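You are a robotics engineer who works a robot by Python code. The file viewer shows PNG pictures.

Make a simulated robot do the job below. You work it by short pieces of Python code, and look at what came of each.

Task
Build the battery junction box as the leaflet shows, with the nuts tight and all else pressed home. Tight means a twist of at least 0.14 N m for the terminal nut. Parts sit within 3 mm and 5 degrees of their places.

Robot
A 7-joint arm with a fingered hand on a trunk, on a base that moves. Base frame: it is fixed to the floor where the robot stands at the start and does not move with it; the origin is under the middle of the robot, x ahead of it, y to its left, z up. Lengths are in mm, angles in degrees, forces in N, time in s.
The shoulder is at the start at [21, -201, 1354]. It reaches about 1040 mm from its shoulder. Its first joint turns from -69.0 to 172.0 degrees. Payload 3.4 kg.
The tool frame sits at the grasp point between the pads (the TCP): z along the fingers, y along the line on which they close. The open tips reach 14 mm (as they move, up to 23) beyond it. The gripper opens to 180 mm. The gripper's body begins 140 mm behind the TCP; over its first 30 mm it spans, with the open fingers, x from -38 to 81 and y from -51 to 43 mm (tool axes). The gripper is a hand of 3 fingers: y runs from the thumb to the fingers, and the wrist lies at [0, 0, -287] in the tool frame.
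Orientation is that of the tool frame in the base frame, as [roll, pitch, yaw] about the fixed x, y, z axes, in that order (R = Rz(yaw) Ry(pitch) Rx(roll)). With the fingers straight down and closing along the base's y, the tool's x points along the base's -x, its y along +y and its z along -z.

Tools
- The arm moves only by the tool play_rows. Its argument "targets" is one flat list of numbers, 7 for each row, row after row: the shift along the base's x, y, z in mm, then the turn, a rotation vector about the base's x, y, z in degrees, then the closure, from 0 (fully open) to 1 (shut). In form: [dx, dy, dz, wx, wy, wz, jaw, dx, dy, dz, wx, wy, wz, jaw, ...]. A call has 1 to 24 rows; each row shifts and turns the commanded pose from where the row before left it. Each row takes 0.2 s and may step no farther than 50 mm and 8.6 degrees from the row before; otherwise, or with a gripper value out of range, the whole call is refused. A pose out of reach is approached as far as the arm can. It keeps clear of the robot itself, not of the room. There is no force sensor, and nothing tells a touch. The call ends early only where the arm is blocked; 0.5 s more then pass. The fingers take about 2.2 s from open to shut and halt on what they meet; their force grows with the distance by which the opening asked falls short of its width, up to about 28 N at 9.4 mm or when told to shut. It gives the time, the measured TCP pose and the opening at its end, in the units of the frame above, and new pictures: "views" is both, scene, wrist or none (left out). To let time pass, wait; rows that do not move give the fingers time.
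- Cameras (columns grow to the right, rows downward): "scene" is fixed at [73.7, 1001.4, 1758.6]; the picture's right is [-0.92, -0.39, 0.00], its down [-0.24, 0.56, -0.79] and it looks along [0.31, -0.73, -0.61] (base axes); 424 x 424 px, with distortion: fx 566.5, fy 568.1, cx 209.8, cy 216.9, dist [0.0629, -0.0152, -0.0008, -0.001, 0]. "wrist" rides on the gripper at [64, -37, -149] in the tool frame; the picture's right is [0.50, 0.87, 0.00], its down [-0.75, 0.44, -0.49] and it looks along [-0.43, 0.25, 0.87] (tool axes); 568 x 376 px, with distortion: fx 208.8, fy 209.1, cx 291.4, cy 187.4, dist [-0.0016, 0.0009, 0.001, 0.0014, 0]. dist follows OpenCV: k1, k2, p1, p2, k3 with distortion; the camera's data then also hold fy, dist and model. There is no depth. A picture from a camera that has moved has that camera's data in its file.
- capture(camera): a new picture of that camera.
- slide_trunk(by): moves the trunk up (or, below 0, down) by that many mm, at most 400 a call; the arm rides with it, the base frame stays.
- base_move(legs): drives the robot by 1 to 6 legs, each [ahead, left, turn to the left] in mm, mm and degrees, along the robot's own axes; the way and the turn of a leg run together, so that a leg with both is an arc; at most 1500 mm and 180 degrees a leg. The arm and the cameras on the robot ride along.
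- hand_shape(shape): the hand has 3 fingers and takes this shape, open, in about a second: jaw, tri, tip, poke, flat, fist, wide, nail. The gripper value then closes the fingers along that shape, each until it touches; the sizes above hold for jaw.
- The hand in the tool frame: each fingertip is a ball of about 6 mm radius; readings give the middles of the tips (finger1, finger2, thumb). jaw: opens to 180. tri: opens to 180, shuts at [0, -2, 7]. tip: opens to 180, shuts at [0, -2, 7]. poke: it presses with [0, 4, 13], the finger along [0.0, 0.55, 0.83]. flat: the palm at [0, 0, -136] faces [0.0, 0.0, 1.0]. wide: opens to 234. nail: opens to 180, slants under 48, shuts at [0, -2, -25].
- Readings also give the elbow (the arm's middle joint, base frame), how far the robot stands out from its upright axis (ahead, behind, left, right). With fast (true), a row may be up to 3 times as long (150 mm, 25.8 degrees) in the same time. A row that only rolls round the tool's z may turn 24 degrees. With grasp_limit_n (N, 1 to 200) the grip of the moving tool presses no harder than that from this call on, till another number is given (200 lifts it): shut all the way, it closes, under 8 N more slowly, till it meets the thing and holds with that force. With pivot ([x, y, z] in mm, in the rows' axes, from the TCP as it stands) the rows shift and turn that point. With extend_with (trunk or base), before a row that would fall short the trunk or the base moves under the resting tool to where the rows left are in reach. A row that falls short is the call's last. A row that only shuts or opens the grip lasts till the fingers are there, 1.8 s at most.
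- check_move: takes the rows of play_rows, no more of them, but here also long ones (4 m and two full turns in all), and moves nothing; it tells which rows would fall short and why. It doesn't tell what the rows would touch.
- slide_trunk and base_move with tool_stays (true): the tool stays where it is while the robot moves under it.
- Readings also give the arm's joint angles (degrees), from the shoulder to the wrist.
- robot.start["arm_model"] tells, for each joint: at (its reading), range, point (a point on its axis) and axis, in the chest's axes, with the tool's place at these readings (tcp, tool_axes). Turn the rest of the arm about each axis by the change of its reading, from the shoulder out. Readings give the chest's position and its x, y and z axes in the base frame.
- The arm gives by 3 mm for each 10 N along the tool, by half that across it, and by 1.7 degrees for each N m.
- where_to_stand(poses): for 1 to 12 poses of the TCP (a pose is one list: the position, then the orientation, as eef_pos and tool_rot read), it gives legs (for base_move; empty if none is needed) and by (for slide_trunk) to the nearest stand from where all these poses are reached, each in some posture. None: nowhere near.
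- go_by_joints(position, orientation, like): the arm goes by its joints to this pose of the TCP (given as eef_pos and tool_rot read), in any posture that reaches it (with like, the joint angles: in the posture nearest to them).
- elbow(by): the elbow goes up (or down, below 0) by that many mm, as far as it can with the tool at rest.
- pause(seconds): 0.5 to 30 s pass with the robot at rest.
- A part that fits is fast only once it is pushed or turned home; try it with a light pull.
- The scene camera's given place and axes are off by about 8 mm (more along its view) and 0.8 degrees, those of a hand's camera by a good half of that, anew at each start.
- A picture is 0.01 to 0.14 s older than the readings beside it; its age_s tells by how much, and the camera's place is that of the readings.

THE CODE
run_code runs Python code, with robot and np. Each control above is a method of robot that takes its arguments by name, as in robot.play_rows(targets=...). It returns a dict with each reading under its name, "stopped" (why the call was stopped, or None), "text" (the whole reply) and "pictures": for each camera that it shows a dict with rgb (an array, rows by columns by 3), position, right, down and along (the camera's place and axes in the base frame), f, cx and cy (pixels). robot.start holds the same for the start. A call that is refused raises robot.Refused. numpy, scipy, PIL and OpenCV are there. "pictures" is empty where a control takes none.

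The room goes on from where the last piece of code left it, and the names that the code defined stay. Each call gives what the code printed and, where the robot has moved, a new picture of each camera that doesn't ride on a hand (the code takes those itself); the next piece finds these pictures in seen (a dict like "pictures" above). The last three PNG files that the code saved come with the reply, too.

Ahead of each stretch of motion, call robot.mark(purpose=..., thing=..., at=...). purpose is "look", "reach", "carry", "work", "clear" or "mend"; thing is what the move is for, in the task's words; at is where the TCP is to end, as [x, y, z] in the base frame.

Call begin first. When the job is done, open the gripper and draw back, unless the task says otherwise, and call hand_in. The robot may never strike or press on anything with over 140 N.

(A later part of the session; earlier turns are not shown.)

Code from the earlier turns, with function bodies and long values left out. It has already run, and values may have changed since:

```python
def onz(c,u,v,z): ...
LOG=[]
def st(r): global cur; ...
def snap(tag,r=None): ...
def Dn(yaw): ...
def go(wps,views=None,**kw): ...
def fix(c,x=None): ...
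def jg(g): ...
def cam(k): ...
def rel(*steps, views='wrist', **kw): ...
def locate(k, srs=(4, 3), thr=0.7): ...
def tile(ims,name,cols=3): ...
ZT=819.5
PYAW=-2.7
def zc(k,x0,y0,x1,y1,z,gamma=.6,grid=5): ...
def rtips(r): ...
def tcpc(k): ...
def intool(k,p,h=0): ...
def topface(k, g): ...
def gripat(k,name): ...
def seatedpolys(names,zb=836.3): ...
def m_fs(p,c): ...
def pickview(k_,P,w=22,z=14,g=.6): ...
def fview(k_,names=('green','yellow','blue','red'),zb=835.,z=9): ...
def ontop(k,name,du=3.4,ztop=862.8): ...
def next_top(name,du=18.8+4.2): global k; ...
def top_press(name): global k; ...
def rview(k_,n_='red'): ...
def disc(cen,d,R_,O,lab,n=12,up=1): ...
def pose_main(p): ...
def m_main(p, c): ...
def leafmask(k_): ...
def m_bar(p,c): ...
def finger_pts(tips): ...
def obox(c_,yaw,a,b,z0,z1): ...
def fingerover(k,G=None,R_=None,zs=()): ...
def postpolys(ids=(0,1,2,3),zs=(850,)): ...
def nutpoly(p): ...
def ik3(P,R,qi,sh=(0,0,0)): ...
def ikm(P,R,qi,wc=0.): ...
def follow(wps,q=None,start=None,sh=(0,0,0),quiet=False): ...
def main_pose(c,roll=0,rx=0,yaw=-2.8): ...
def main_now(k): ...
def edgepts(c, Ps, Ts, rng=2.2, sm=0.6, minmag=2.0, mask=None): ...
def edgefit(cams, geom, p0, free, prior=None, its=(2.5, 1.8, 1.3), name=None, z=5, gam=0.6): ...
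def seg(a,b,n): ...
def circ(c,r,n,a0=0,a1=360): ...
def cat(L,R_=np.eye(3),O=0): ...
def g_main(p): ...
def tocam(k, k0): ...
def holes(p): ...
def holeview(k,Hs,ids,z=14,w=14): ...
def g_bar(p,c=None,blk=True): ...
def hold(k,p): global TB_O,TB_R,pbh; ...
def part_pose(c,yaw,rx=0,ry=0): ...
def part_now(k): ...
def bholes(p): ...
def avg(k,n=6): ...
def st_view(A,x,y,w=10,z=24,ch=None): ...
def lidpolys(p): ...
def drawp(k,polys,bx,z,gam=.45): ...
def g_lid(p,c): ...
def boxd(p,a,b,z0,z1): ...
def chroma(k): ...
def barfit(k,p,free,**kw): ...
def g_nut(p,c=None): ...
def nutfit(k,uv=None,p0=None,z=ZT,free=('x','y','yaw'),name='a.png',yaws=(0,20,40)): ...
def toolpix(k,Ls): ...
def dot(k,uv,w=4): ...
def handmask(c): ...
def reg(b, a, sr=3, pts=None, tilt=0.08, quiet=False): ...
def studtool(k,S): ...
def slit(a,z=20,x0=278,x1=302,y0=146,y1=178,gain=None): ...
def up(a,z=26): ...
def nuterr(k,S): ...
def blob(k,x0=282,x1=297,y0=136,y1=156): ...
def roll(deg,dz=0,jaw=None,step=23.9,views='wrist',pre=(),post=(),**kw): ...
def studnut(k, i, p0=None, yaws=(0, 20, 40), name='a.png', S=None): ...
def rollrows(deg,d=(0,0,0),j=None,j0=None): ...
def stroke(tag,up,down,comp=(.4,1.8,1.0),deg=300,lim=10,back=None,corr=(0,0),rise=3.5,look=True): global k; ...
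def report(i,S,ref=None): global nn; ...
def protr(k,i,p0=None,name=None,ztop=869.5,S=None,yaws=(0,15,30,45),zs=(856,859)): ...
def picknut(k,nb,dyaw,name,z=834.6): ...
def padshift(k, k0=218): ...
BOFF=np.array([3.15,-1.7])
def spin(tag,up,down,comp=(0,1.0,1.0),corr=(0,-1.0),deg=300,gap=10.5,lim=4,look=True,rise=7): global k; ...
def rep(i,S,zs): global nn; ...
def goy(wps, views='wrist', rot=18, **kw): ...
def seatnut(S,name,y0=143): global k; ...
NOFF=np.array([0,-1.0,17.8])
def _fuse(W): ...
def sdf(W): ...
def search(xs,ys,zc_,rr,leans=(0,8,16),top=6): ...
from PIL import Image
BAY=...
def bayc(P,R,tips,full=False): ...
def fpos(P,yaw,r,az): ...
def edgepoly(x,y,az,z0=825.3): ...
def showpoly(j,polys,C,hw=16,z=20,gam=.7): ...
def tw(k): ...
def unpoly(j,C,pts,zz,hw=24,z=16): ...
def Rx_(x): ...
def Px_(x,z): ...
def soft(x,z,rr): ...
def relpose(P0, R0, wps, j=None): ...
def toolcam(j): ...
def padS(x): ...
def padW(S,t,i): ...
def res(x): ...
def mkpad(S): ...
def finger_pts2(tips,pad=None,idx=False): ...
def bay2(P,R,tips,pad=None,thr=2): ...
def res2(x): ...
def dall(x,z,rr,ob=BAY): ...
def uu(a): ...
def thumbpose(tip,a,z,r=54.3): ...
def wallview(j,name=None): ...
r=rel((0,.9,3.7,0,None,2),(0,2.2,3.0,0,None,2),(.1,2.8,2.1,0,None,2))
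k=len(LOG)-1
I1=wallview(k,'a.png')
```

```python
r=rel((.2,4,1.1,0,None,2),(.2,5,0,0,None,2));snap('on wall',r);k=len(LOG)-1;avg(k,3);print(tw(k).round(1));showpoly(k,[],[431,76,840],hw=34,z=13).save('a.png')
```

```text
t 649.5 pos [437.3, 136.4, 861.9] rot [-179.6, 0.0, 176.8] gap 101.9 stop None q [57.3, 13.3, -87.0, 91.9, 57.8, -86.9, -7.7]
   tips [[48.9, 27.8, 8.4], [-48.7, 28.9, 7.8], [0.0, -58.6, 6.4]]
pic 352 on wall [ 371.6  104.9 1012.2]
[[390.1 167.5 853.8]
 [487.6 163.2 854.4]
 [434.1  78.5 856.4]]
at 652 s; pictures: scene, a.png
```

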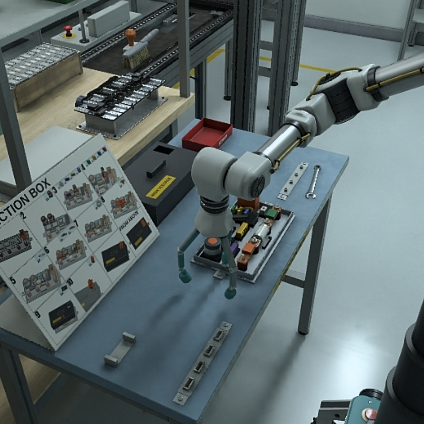

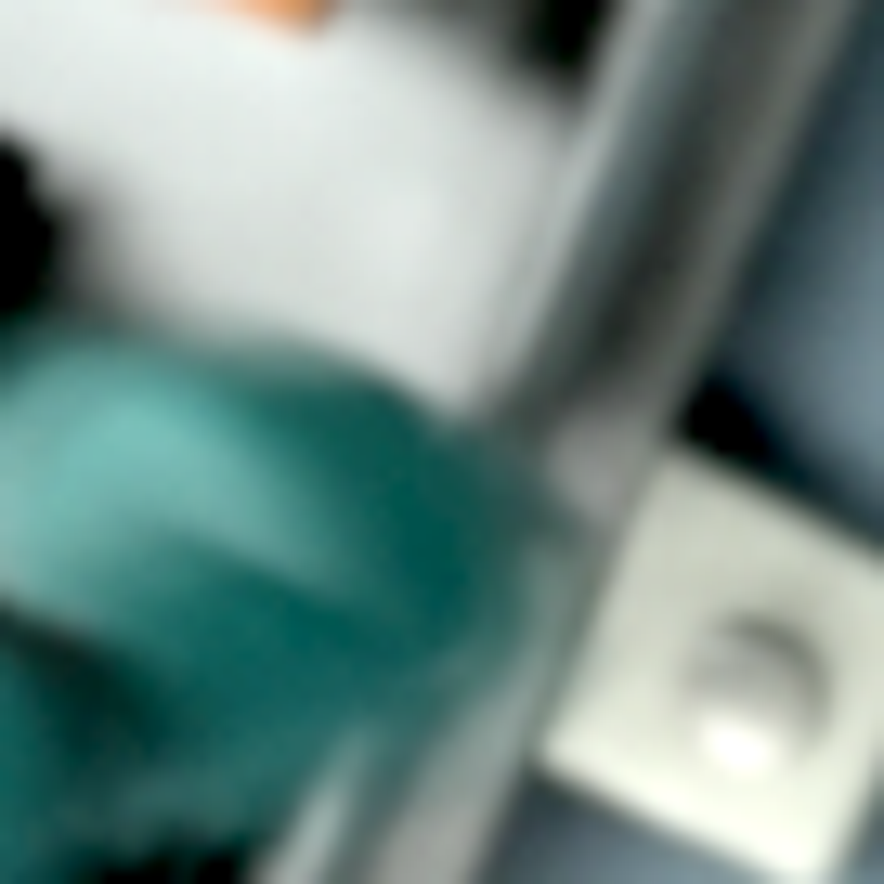

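```python
snap('on wall 2');k=len(LOG)-1;avg(k,3)
tile([showpoly(k,[],[431,76,840],hw=34,z=13),showpoly(k,[],[431,85,830],hw=88,z=5)],'a.png',2)
```

```text
pic 353 on wall 2 [ 371.3  106.2 1009.8]
at 652 s; pictures: a.png
```

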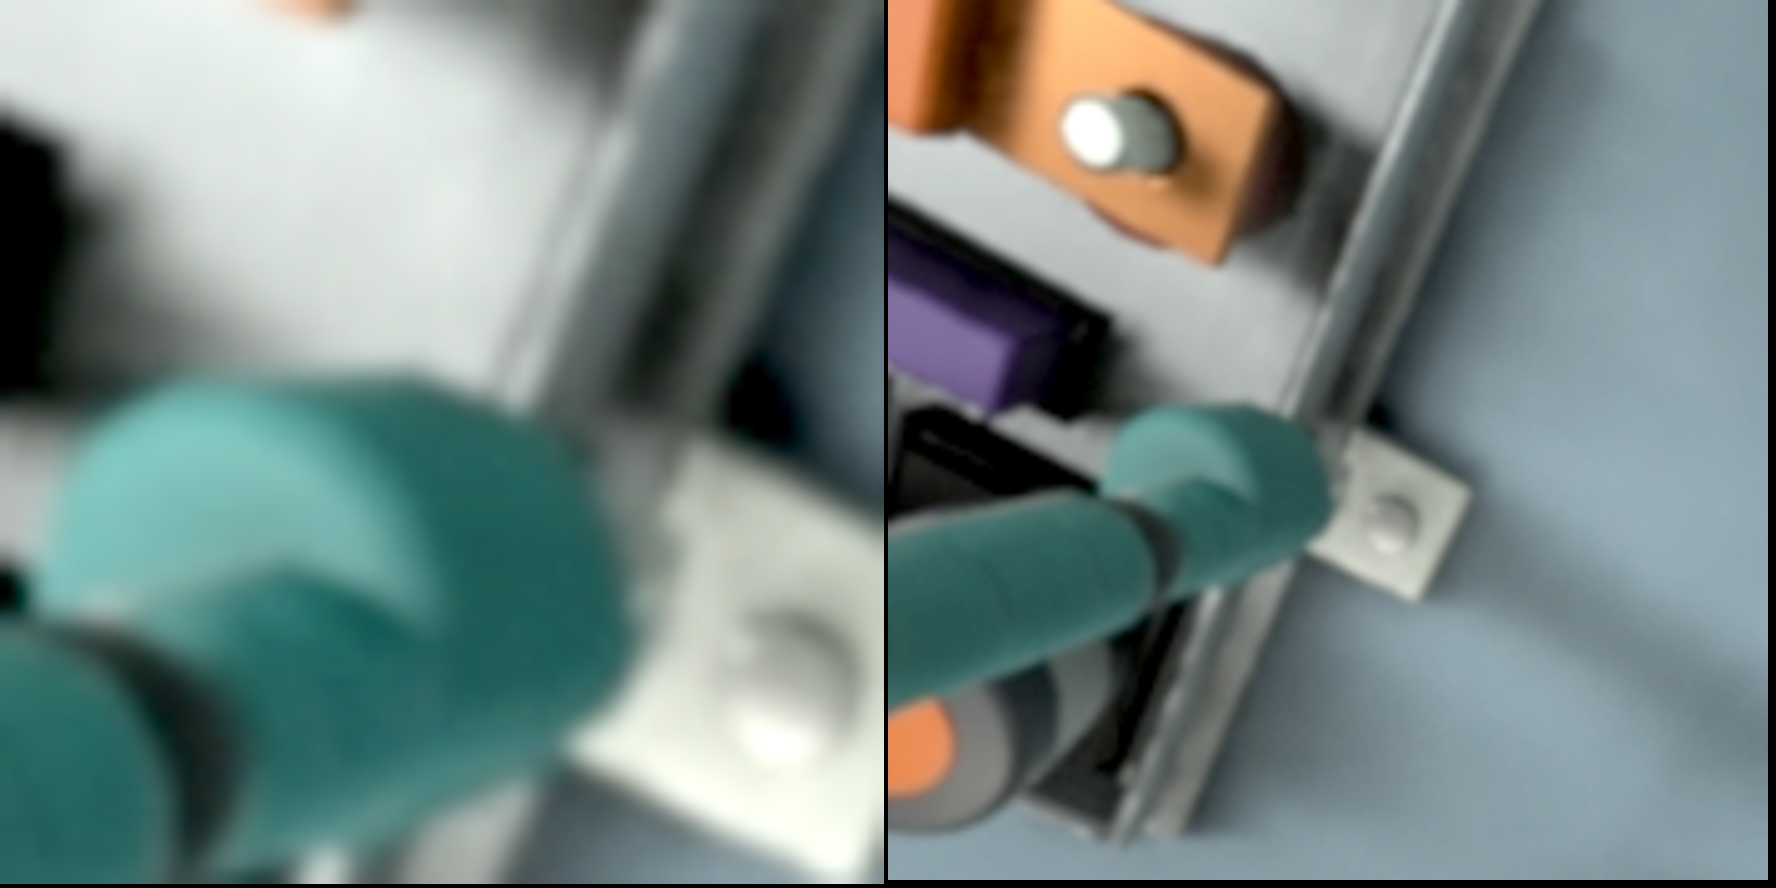

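```python
r=rel((0,0,30,0,None,2),grasp_limit_n=15);snap('above wall',r);k=len(LOG)-1;avg(k,4);locate(k);print(tw(k).round(1))
showpoly(k,[],[431,82,830],hw=34,z=16).save('a.png')
```

```text
t 653.3 pos [436.0, 136.9, 889.4] rot [180.0, 0.0, 176.8] gap 101.6 stop None q [58.8, 14.2, -85.2, 95.2, 59.4, -89.5, -6.6]
   tips [[48.9, 27.8, 8.4], [-48.7, 28.9, 7.8], [0.4, -56.7, 6.5]]
pic 354 above wall [ 370.3  104.5 1038.9]
locate 354 [-0.93, -0.2, 0.08, -0.1, 0.12, -0.09] tabL:0.3 pk3:1.0 slot1:0.1 lf0:0.5 lf1:0.1 lf8:0.1 pc8:1.2 pc9:0.3 stud1:4.5 cornerLF:1.6
[[389.1 167.6 880.9]
 [486.7 163.5 881.6]
 [433.   80.6 882.7]]
at 653 s; pictures: scene, a.png
```

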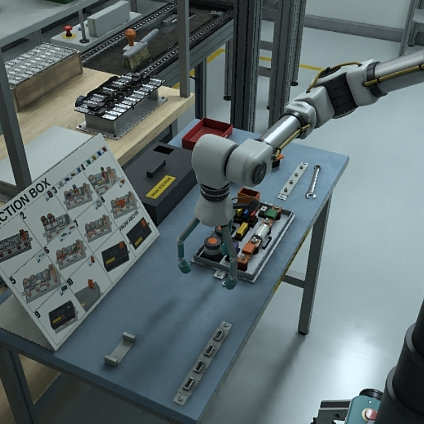

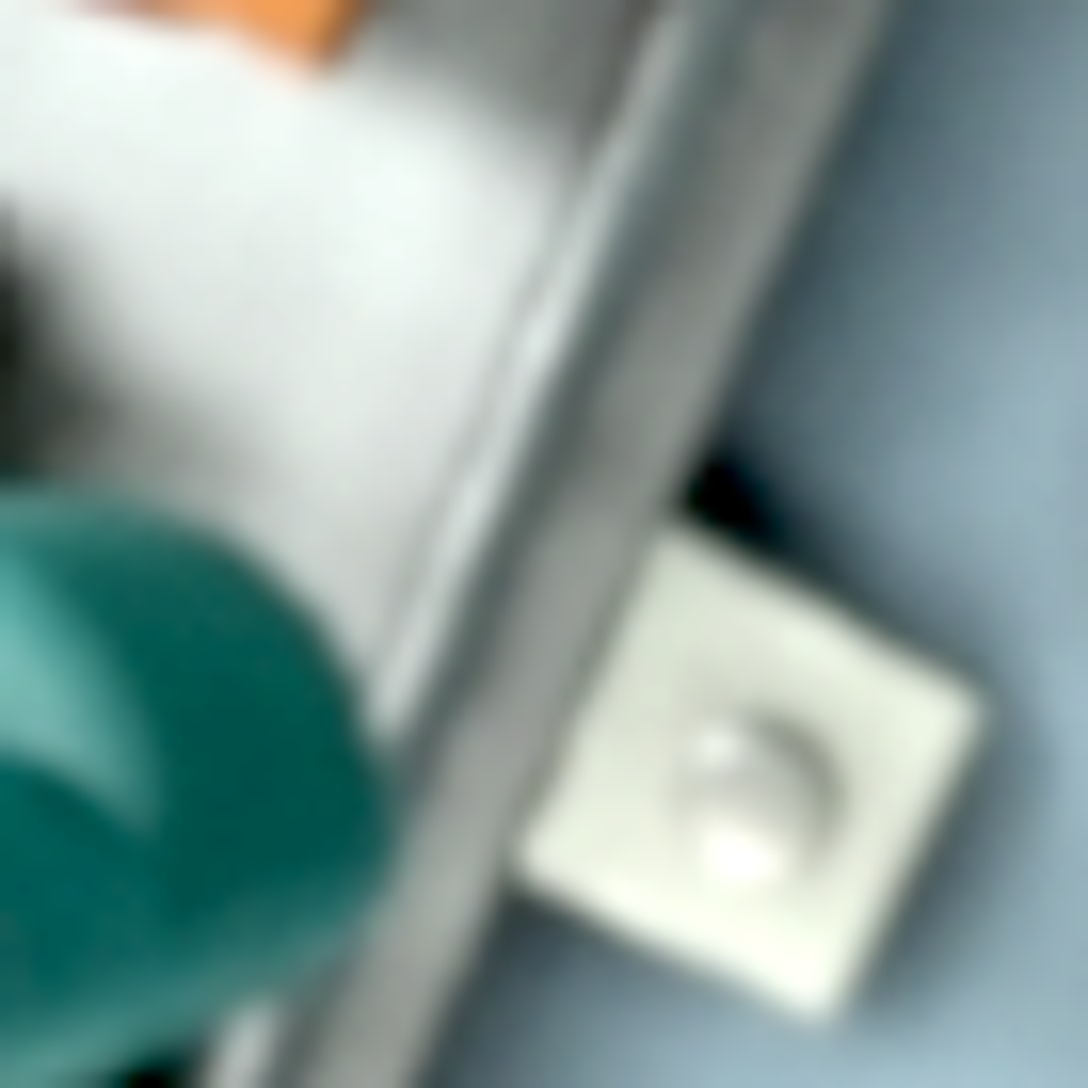

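```python
zc(k,0,0,568,376,3,.7,0).save('a.png')
Image.fromarray(seen['scene']['rgb'][200:340,150:310]).resize((160*8,140*8),Image.BICUBIC).save('b.png')
```

```text
at 653 s; pictures: a.png, b.png
```

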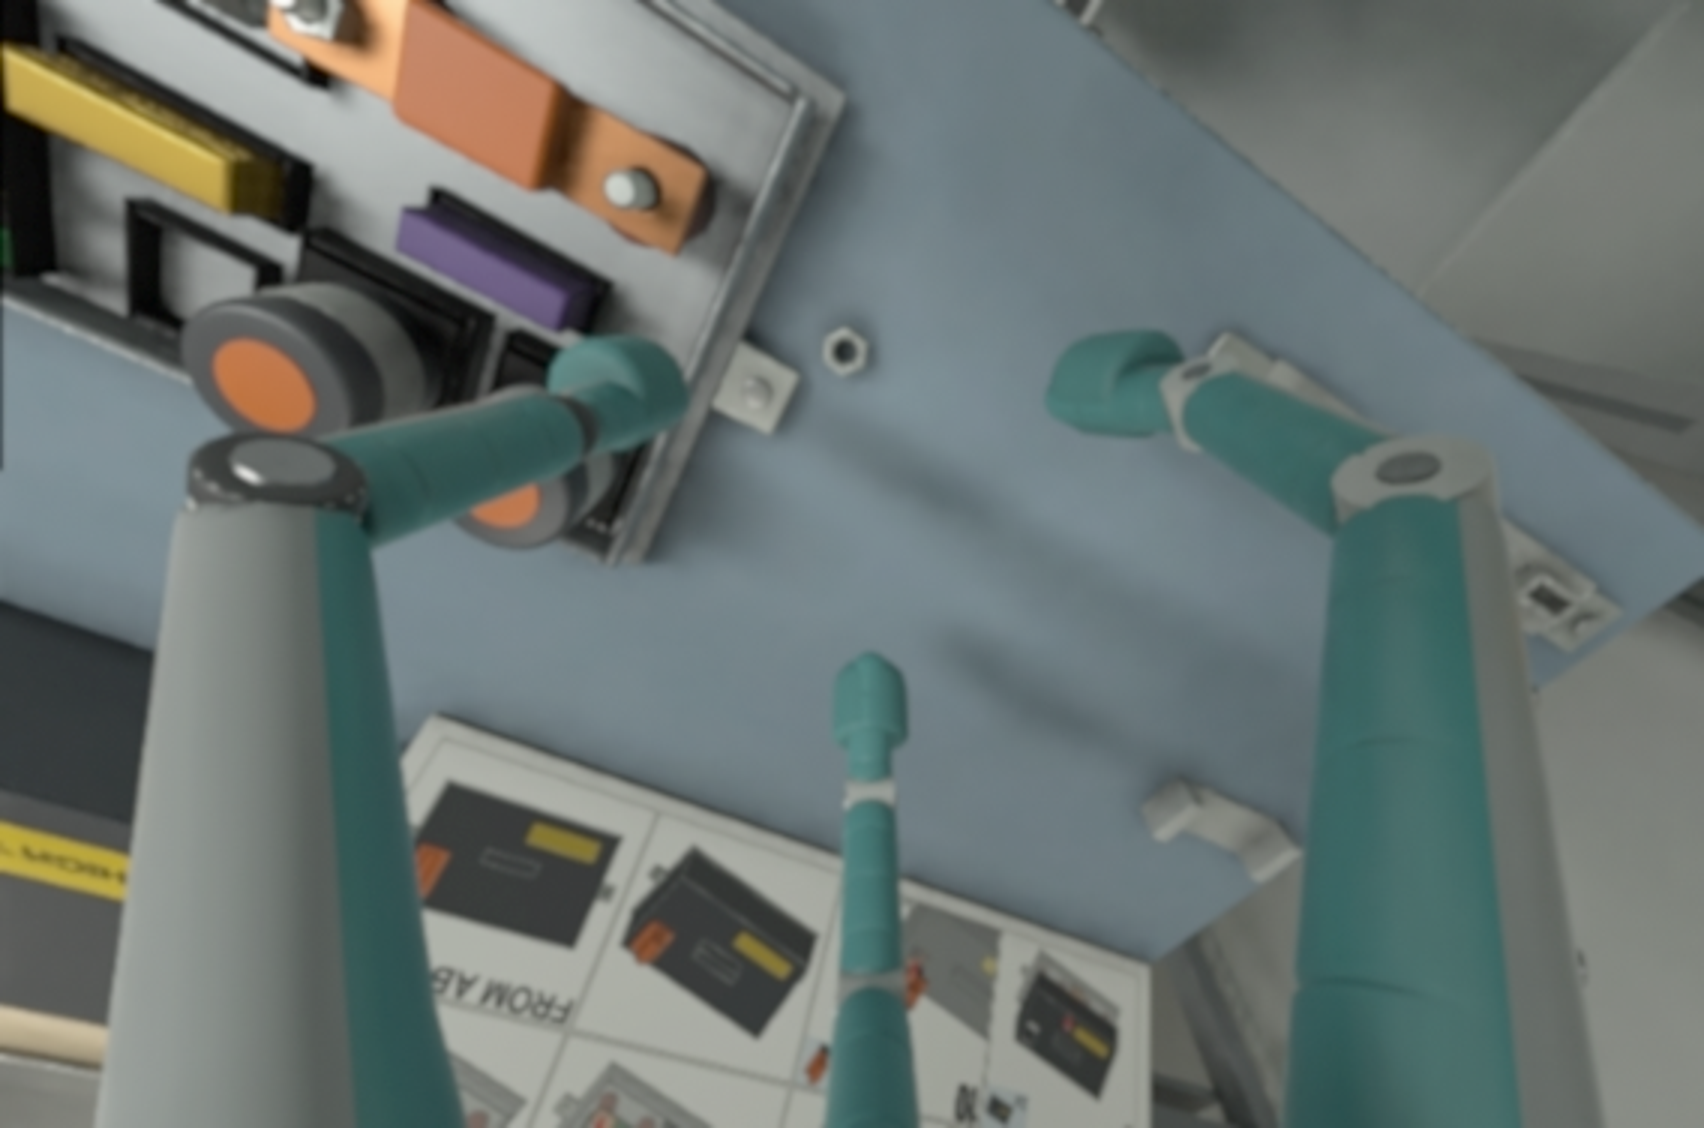

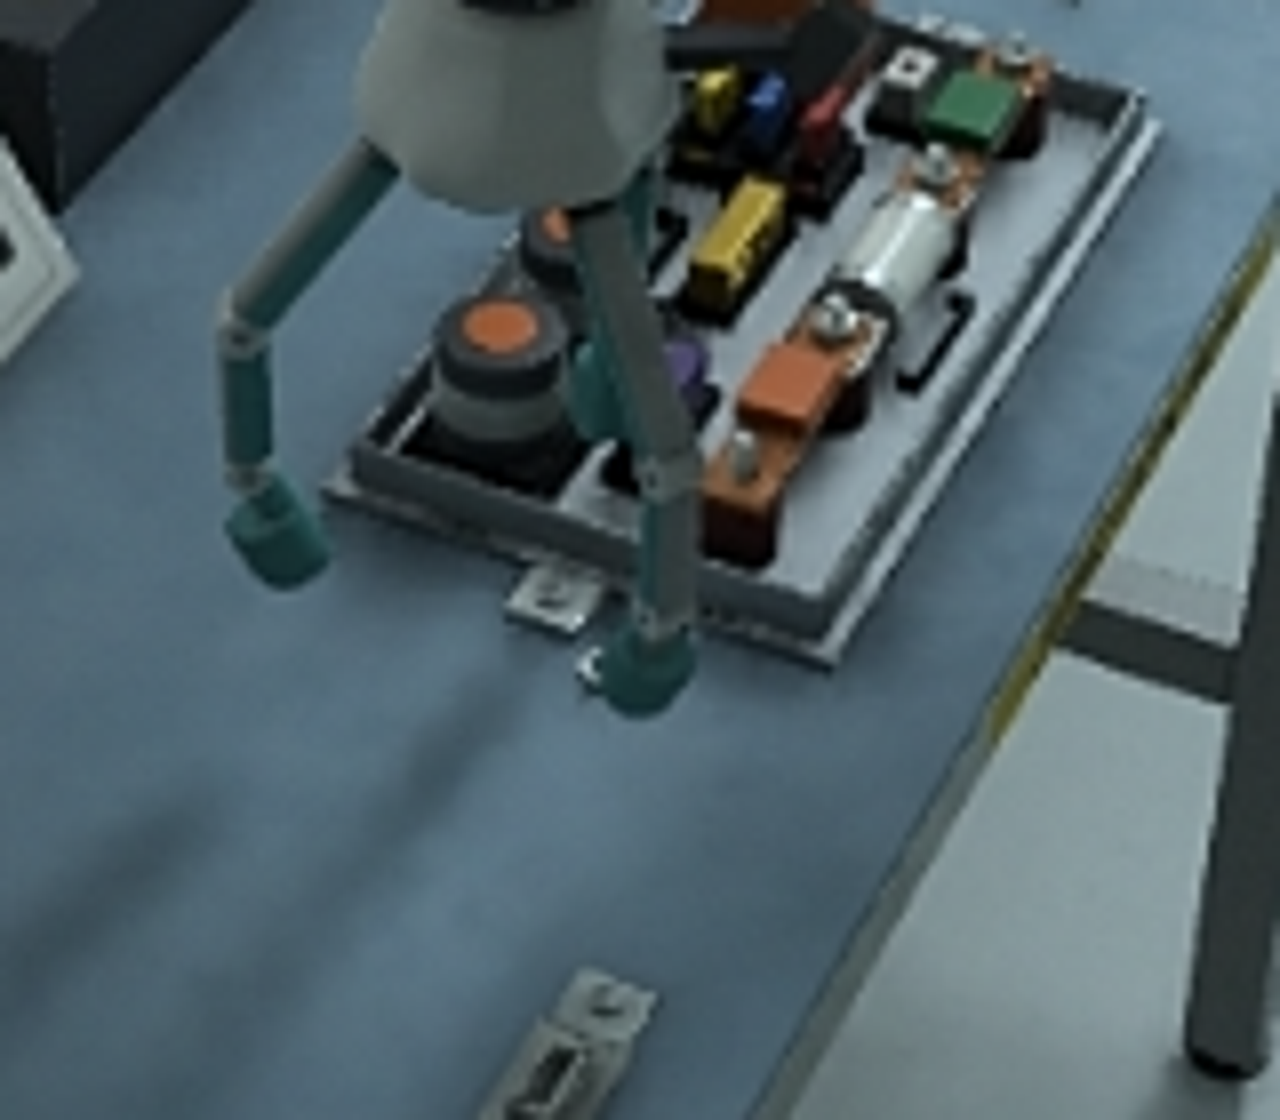

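```python
nA=nutfit(k,uv=(281.7,117.3),z=ZT)
BAY['tab']=obox((438,97.5),PYAW,25,25,819,826.3);BAY['ledge']=obox((436,81),PYAW,166,8,819,825.3)
for yaw in (nA['yaw']%60+240,nA['yaw']%60+300):
    print(yaw,bay2(np.array([nA['x'],nA['y'],834.6]),Dn(yaw),rtips(15.5),thr=6),bay2(np.array([nA['x'],nA['y'],842]),Dn(yaw),rtips(19),thr=6))
print(NOFF,BOFF)
print([(j,LOG[j]['tag'],LOG[j]['eef'].tolist(),LOG[j]['tips'].tolist()) for j in range(250,307) if 'closed' in LOG[j]['tag'] or 'lift' in LOG[j]['tag']])
```

```text
x=415.78(0.14) y=117.40(0.14) yaw=16.14(3.10) med 0.20
x=415.78(0.13) y=117.40(0.13) yaw=19.72(3.12) med 0.20
x=415.81(0.13) y=117.39(0.14) yaw=22.07(3.07) med 0.20
x=415.79(0.12) y=117.39(0.13) yaw=19.97(3.04) med 0.18
259.9738716804357 {'wall0': 4.4, 'tab2': -1.8} {'wall0': 3.3, 'tab2': 3.2}
319.9738716804357 {'wall0': 1.0, 'tab0': -1.8, 'ledge0': 5.5} {'wall0': 0.2, 'tab0': 3.0}
[ 0.  -1.  17.8] [ 3.1 -1.7]
[(250, 'nut C lifted', [586.8, -176.8, 881.1], [[8.0, 4.0, 6.6], [-8.0, 4.3, 7.4], [0.3, -9.4, 6.9]]), (254, 'nut C closed', [553.0, -160.0, 837.2], [[5.1, 2.9, 6.2], [-7.3, 4.4, 5.2], [-0.1, -7.2, 6.1]]), (255, 'nut C lifted', [550.9, -159.5, 865.9], [[5.1, 2.9, 6.2], [-6.4, 4.5, 6.2], [-0.1, -7.2, 6.1]]), (279, 'nut D closed', [601.2, -252.3, 837.2], [[5.4, 3.6, 4.5], [-4.5, 3.1, 6.0], [-0.4, -6.5, 6.4]]), (280, 'nut D lifted', [597.4, -244.5, 870.2], [[6.6, 3.2, 6.2], [-4.5, 3.1, 6.0], [-0.4, -6.5, 6.4]]), (304, 'nut A closed', [408.4, 150.3, 837.0], [[6.1, 2.5, 4.2], [-5.1, 4.1, 5.0], [0.3, -7.9, 4.4]]), (305, 'nut A lifted', [408.2, 143.1, 872.0], [[6.1, 2.5, 4.2], [-5.1, 4.1, 5.0], [0.3, -7.9, 4.4]])]
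at 653 s; pictures: a.png
```

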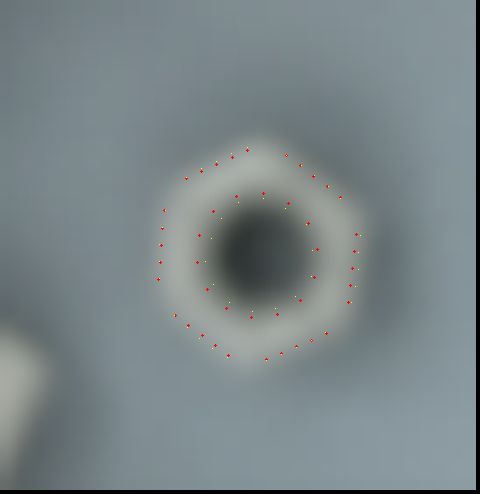

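```python
for yaw in (308,311,314): print(yaw,bay2(np.array([nA['x']-1.2,nA['y']+.3,834.6]),Dn(yaw),rtips(15),thr=3))
robot.mark(purpose='reach',thing='terminal nut',at=[415,117.7,834.6])
r=goy([([422,124,885],100,jg(30),20),([415,117.7,856],35.2,jg(22),14)],fast=True,grasp_limit_n=15);snap('over nut A',r);k=len(LOG)-1;avg(k,4);locate(k)
nb=nutfit(k,p0=nA,yaws=(20,));print(intool(k,nb),tcpc(k)[0])
```

```text
308 {'wall0': 0.3, 'tab0': 1.2}
311 {'wall0': 0.5, 'tab0': 0.5}
314 {'wall0': 0.9, 'tab0': -0.2}
t 655.7 pos [417.8, 120.2, 855.9] rot [-180.0, 0.2, -47.7] gap 23.3 stop None q [70.3, 16.7, -105.1, 98.3, 67.3, -73.2, -134.4]
   tips [[14.1, 8.4, 7.5], [-14.0, 8.3, 6.4], [0.4, -17.5, 7.0]]
pic 355 over nut A [ 488.3   96.2 1005.3]
locate 355 [0.18, -0.68, 0.72, -0.04, -0.26, -0.16] tabL:0.5 slot1:0.1 pc0:0.1 pc1:0.5 strip2:0.4 cornerLN:0.3
x=416.71(0.16) y=118.49(0.19) yaw=-5.47(5.79) med 0.12
x=416.69(0.15) y=118.52(0.18) yaw=-1.82(4.94) med 0.10
[ 0.1  1.8 35.6] [418.  119.5 855.1]
at 656 s; pictures: scene, a.png
```

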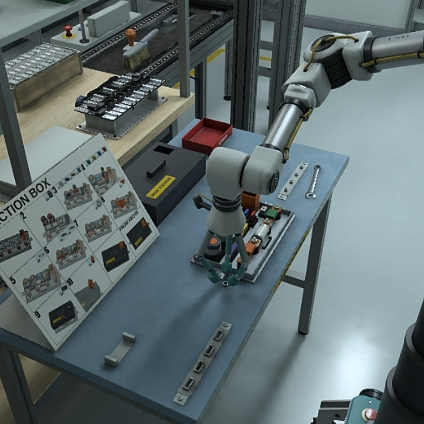

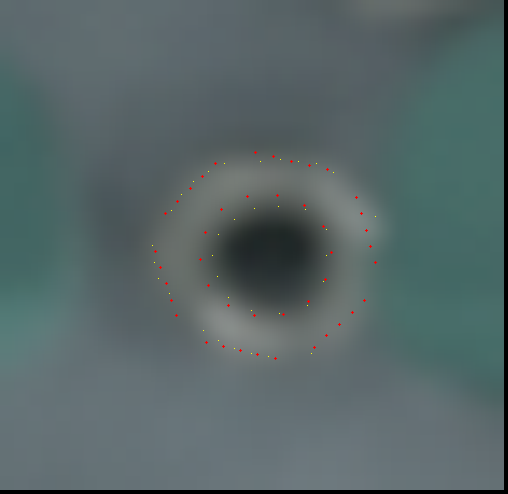

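```python
nb=nutfit(k,p0=nb,yaws=(19.5,),free=('x','y'));nb['yaw']=19.5
picknut(k,nb,1.5,'nut A');k=len(LOG)-1;A=avg(k,3)
tile([zc(k-1,255,125,325,195,9,.6,0),zc(k,255,125,325,195,9,.6,0),slit(A)],'b.png',3)
```

```text
x=416.50(0.16) y=117.98(0.17) med 0.13
x=416.51(0.17) y=118.01(0.19) med 0.15
[418.  119.5 855.1] [-2.  -2.3 -0. ] 1.5
t 656.8 pos [414.6, 115.2, 837.0] rot [-179.8, 0.4, -46.5] gap 19.8 stop None q [68.8, 16.6, -106.2, 96.9, 65.8, -71.5, -135.9]
   tips [[14.1, 8.4, 7.5], [-14.0, 8.3, 6.4], [0.4, -17.5, 7.0]]
pic 356 at nut A [486.6  94.6 984.9]
x=416.35(0.11) y=117.29(0.10) yaw=20.38(3.12) med 0.16
x=416.34(0.11) y=117.31(0.10) yaw=20.24(3.24) med 0.15
[ 0.2 -0.9 16.2]
t 658.1 pos [415.9, 116.3, 837.1] rot [-179.7, 0.3, -46.5] gap 6.6 stop None q [68.9, 16.6, -106.1, 97.0, 65.7, -71.6, -135.9]
   tips [[5.8, 2.8, 5.5], [-6.8, 3.1, 5.9], [-0.4, -6.1, 5.9]]
pic 357 nut A closed [486.2  95.5 987.2]
tip r [6.4 7.5 6.1]
at 658 s; pictures: scene, a.png, b.png
```

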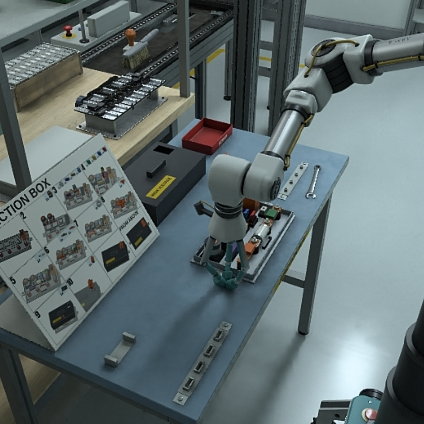

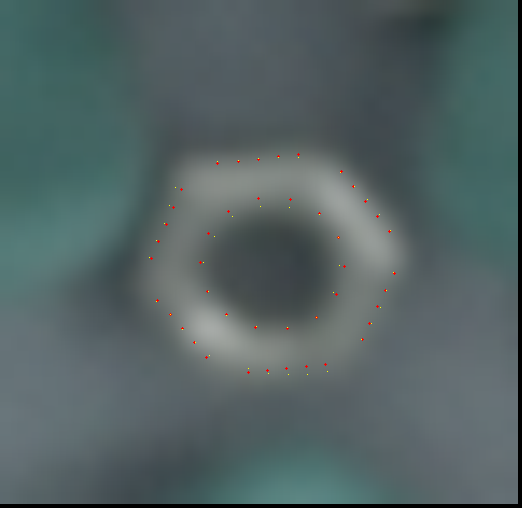

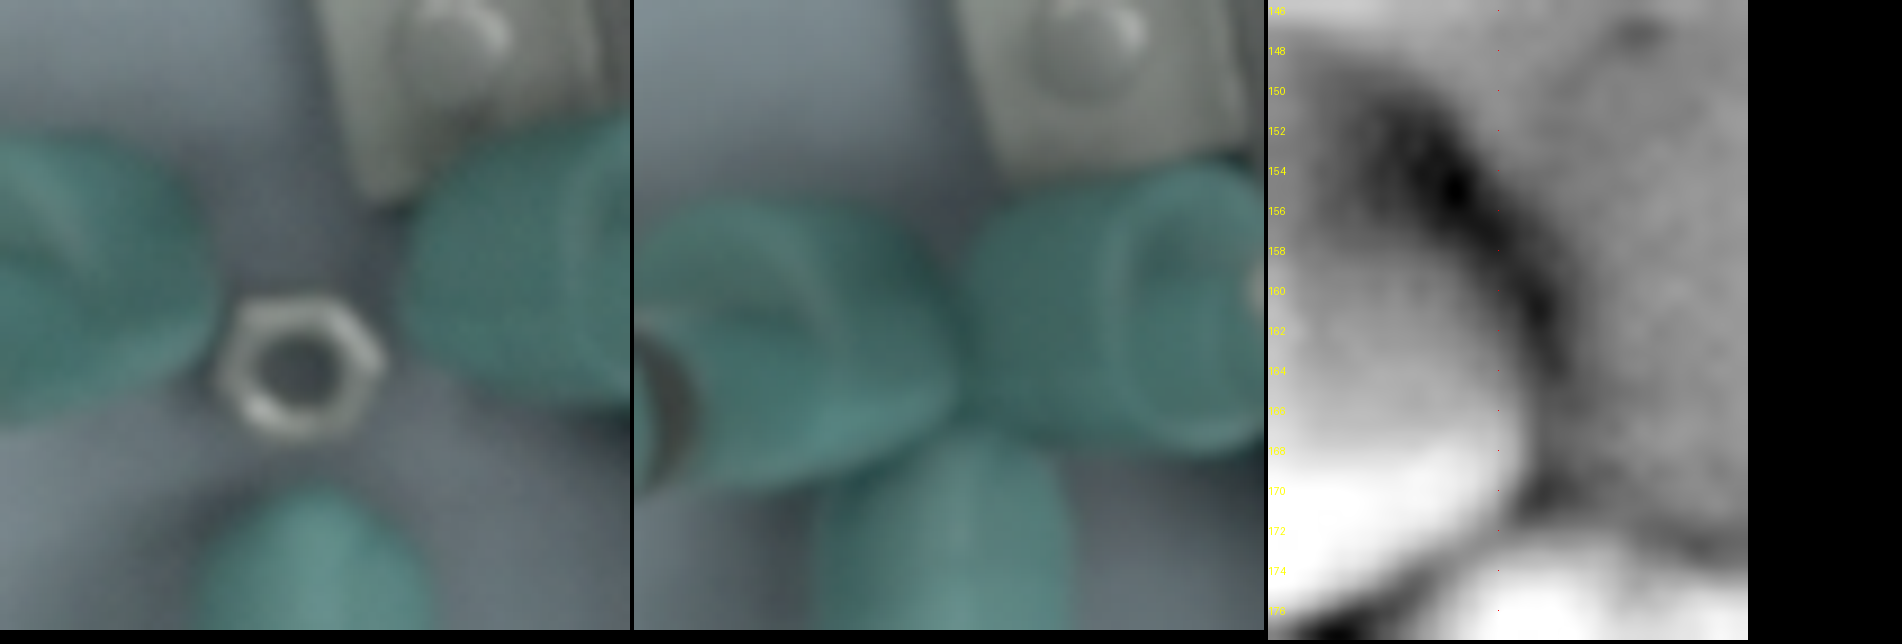

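```python
tile([zc(j,255,130,325,190,6,.6,0) for j in (254,255,279,280,304,305,307,357)],'b.png',4)
```

```text
at 658 s; pictures: b.png
```

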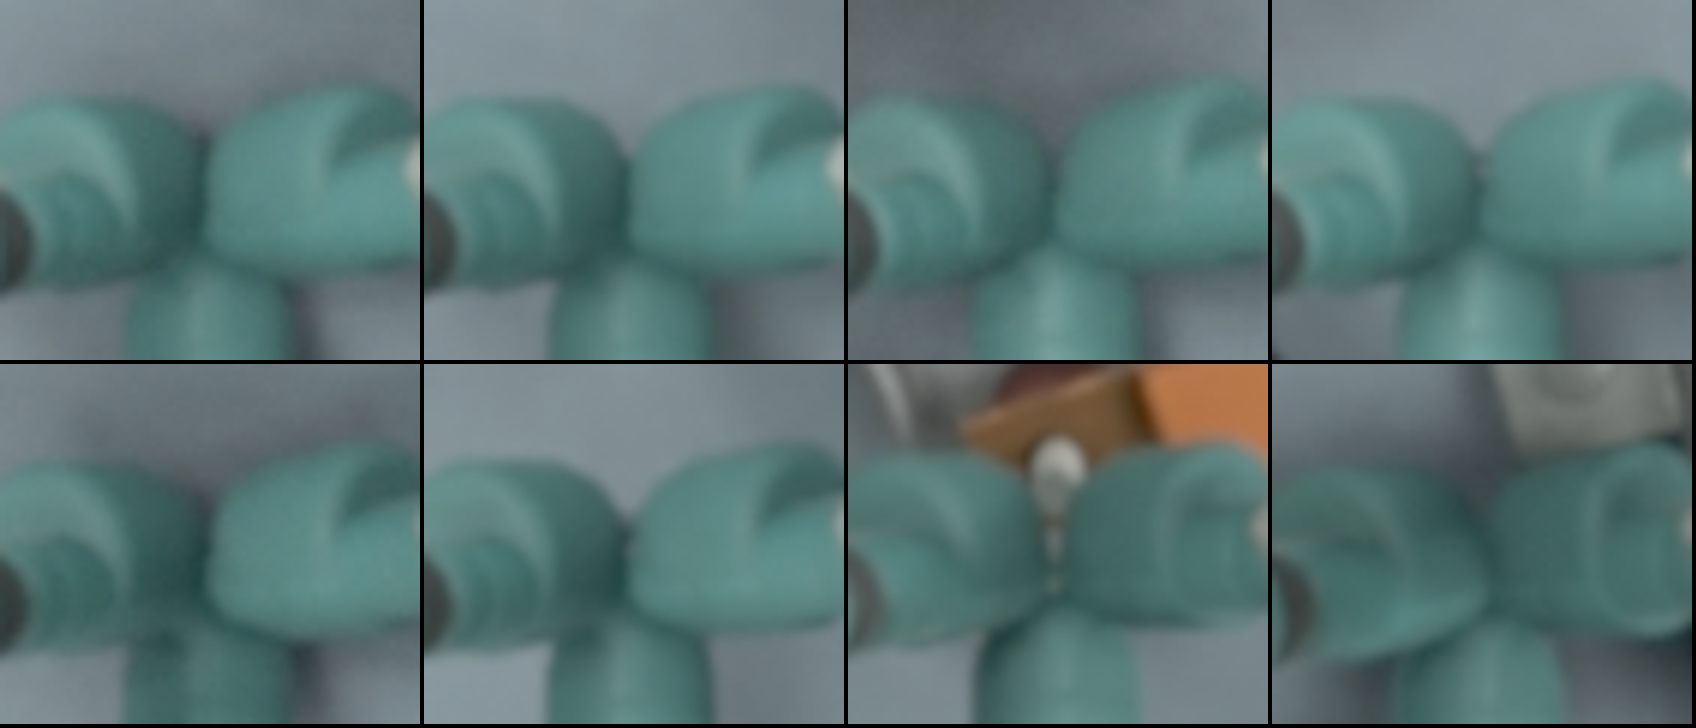

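```python
robot.mark(purpose='carry',thing='terminal nut',at=[398,54.5,880])
r=rel((0,0,-1.5,0,None,1),(0,0,5,0,None,2),(0,0,32,0,None,4));snap('nut A lifted',r);k=len(LOG)-1;A=avg(k,3)
tile([zc(k,245,95,335,195,8,.6,0),slit(A)],'b.png',2)
```

```text
t 660.1 pos [414.0, 117.6, 870.1] rot [-179.8, 0.3, -46.5] gap 0.7 stop None q [71.3, 17.9, -104.5, 100.8, 67.7, -74.3, -134.8]
   tips [[5.9, 2.8, 8.0], [-7.1, 4.3, 7.0], [-0.2, -6.5, 6.8]]
pic 358 nut A lifted [ 485.1   94.6 1019.8]
at 660 s; pictures: scene, b.png
```

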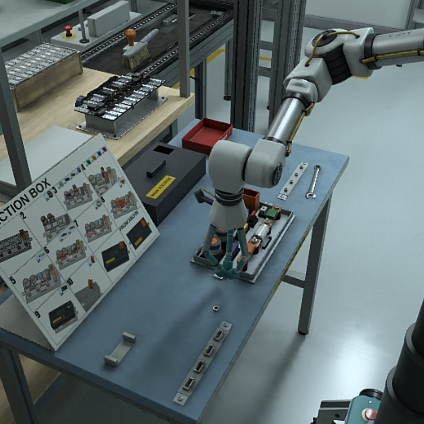

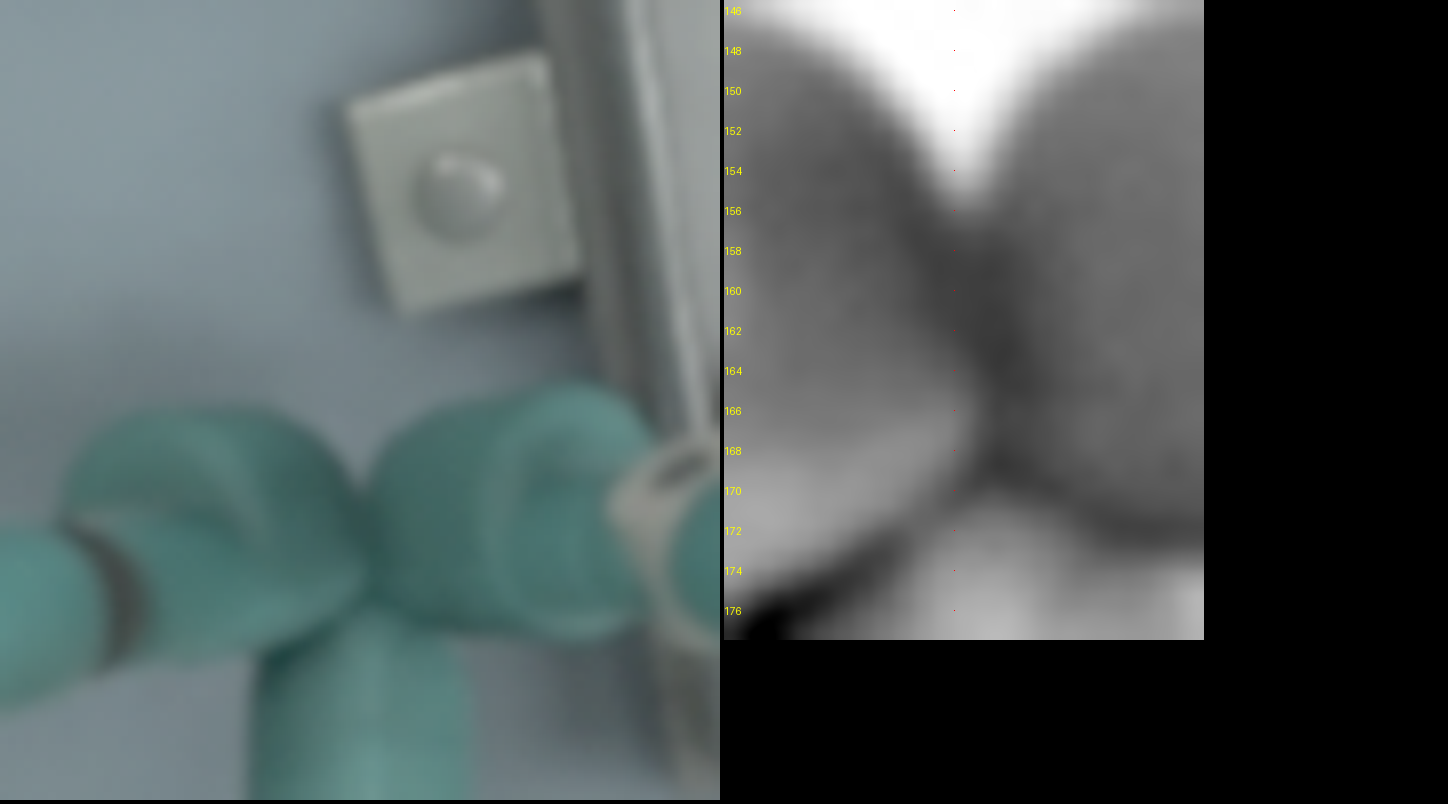

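```python
locate(k);zc(k,100,80,330,260,7,.7,10).save('b.png');print(onz(cam('S') if 0 else fix(seen['scene']),215,308,ZT+4))
print(robot.hand_shape.__doc__)
```

```text
locate 358 [0.26, -0.87, 0.24, -0.01, -0.28, -0.17] tabL:0.3 slot1:0.1 pc0:0.2 pc1:0.7 cornerLN:0.1
[406.5 200.6 823.5]
None
at 660 s; pictures: b.png
```

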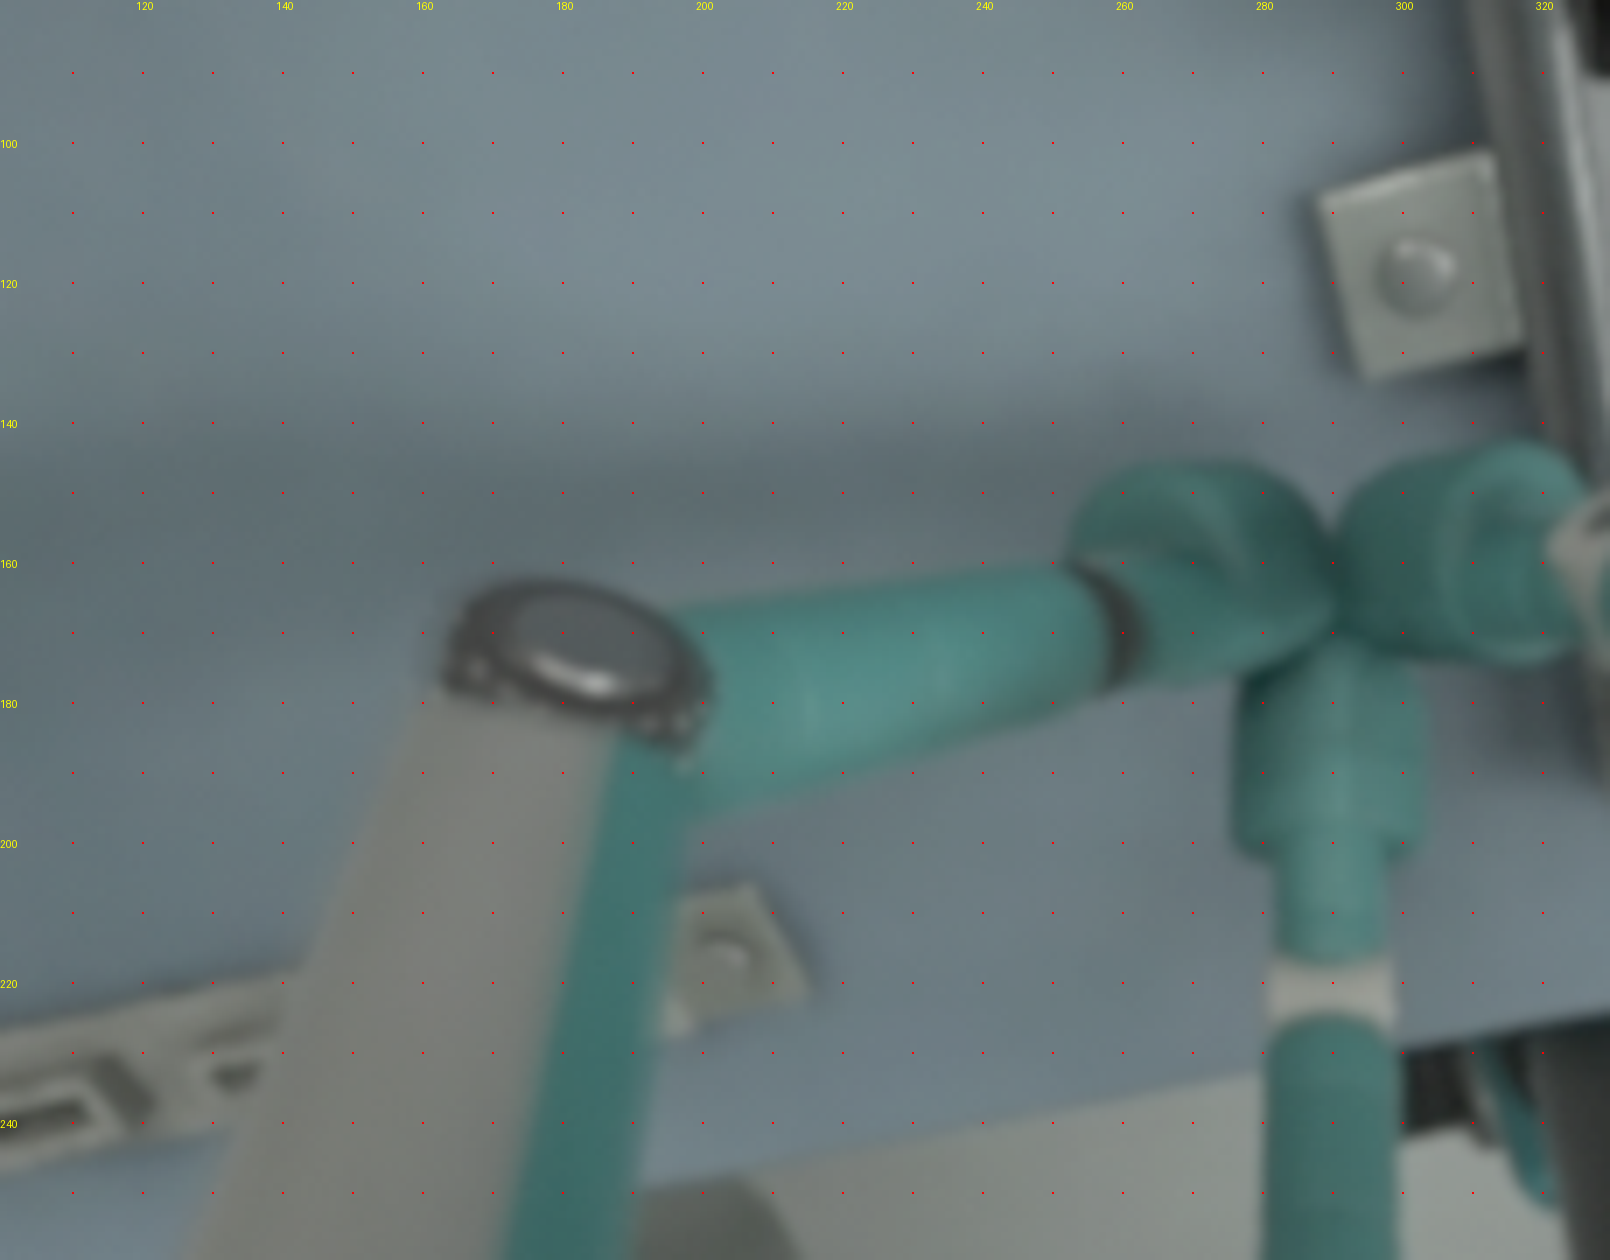

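```python
robot.mark(purpose='mend',thing='terminal nut',at=[406,200,820])
r=go([([406,200,872],Dn(313),jg(120),28)],grasp_limit_n=15)
r=robot.hand_shape(shape='nail');st(r);JAW=0.;print(r['text'])
r=rel((0,0,-12,0,jg(23),1),(0,0,0,0,None,4));snap('nail over nut',r);k=len(LOG)-1;avg(k,3);locate(k)
zc(k,180,70,400,260,7,.7,10).save('b.png')
```

```text
t 661.6 pos [406.1, 199.1, 874.3] rot [180.0, -0.1, -47.0] gap 63.4 stop None q [70.4, 6.5, -103.2, 92.5, 68.9, -76.5, -131.7]
   tips [[33.0, 18.3, 7.3], [-32.7, 18.4, 6.6], [0.6, -38.3, 7.0]]
t 662.8 pos [405.8, 198.6, 874.4] rot [-179.9, -0.1, -47.0] gap 180.1 stop None q [70.3, 6.6, -103.2, 92.7, 68.9, -76.5, -131.7]
   tips [[84.6, 47.3, 7.1], [-83.4, 47.4, 6.7], [0.3, -95.9, 7.2]]
time: 662.8
eef_pos: [405.8, 198.6, 874.4]
tool_rot: [-179.9, -0.1, -47.0]
finger_gap: 180.1
shape: nail
fingertips: [[84.6, 47.3, 7.1], [-83.4, 47.4, 6.7], [0.3, -95.9, 7.2]]
joint angles: [70.3, 6.6, -103.2, 92.7, 68.9, -76.5, -131.7]
elbow: [314.4, -143.8, 1256.5]
trunk travel left (down, up): [-500.0, 42.0]
robot x, y, heading: [-69.3, 68.1, 0.4]
stands out: [572.0, 288.0, 267.0, 280.0]
chest position: [-64.2, 65.8, 1394.1]
chest axes: [[1.0, 0.0055, -0.0042], [-0.0055, 1.0, 0.0017], [0.0042, -0.0016, 1.0]]
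t 664.4 pos [406.2, 199.3, 861.0] rot [-179.9, -0.1, -47.0] gap 75.5 stop None q [69.4, 6.2, -103.9, 91.4, 68.1, -75.6, -132.1]
   tips [[38.8, 22.7, 7.9], [-41.7, 23.6, 7.8], [-0.3, -43.0, 5.3]]
pic 359 nail over nut [ 476.8  178.2 1011.3]
locate 359 [-0.37, 0.09, -1.09, -0.02, 0.13, -0.28] tabL:0.9 slot1:0.2 strip2:0.5 stud1:0.3
at 665 s; pictures: scene, b.png
```

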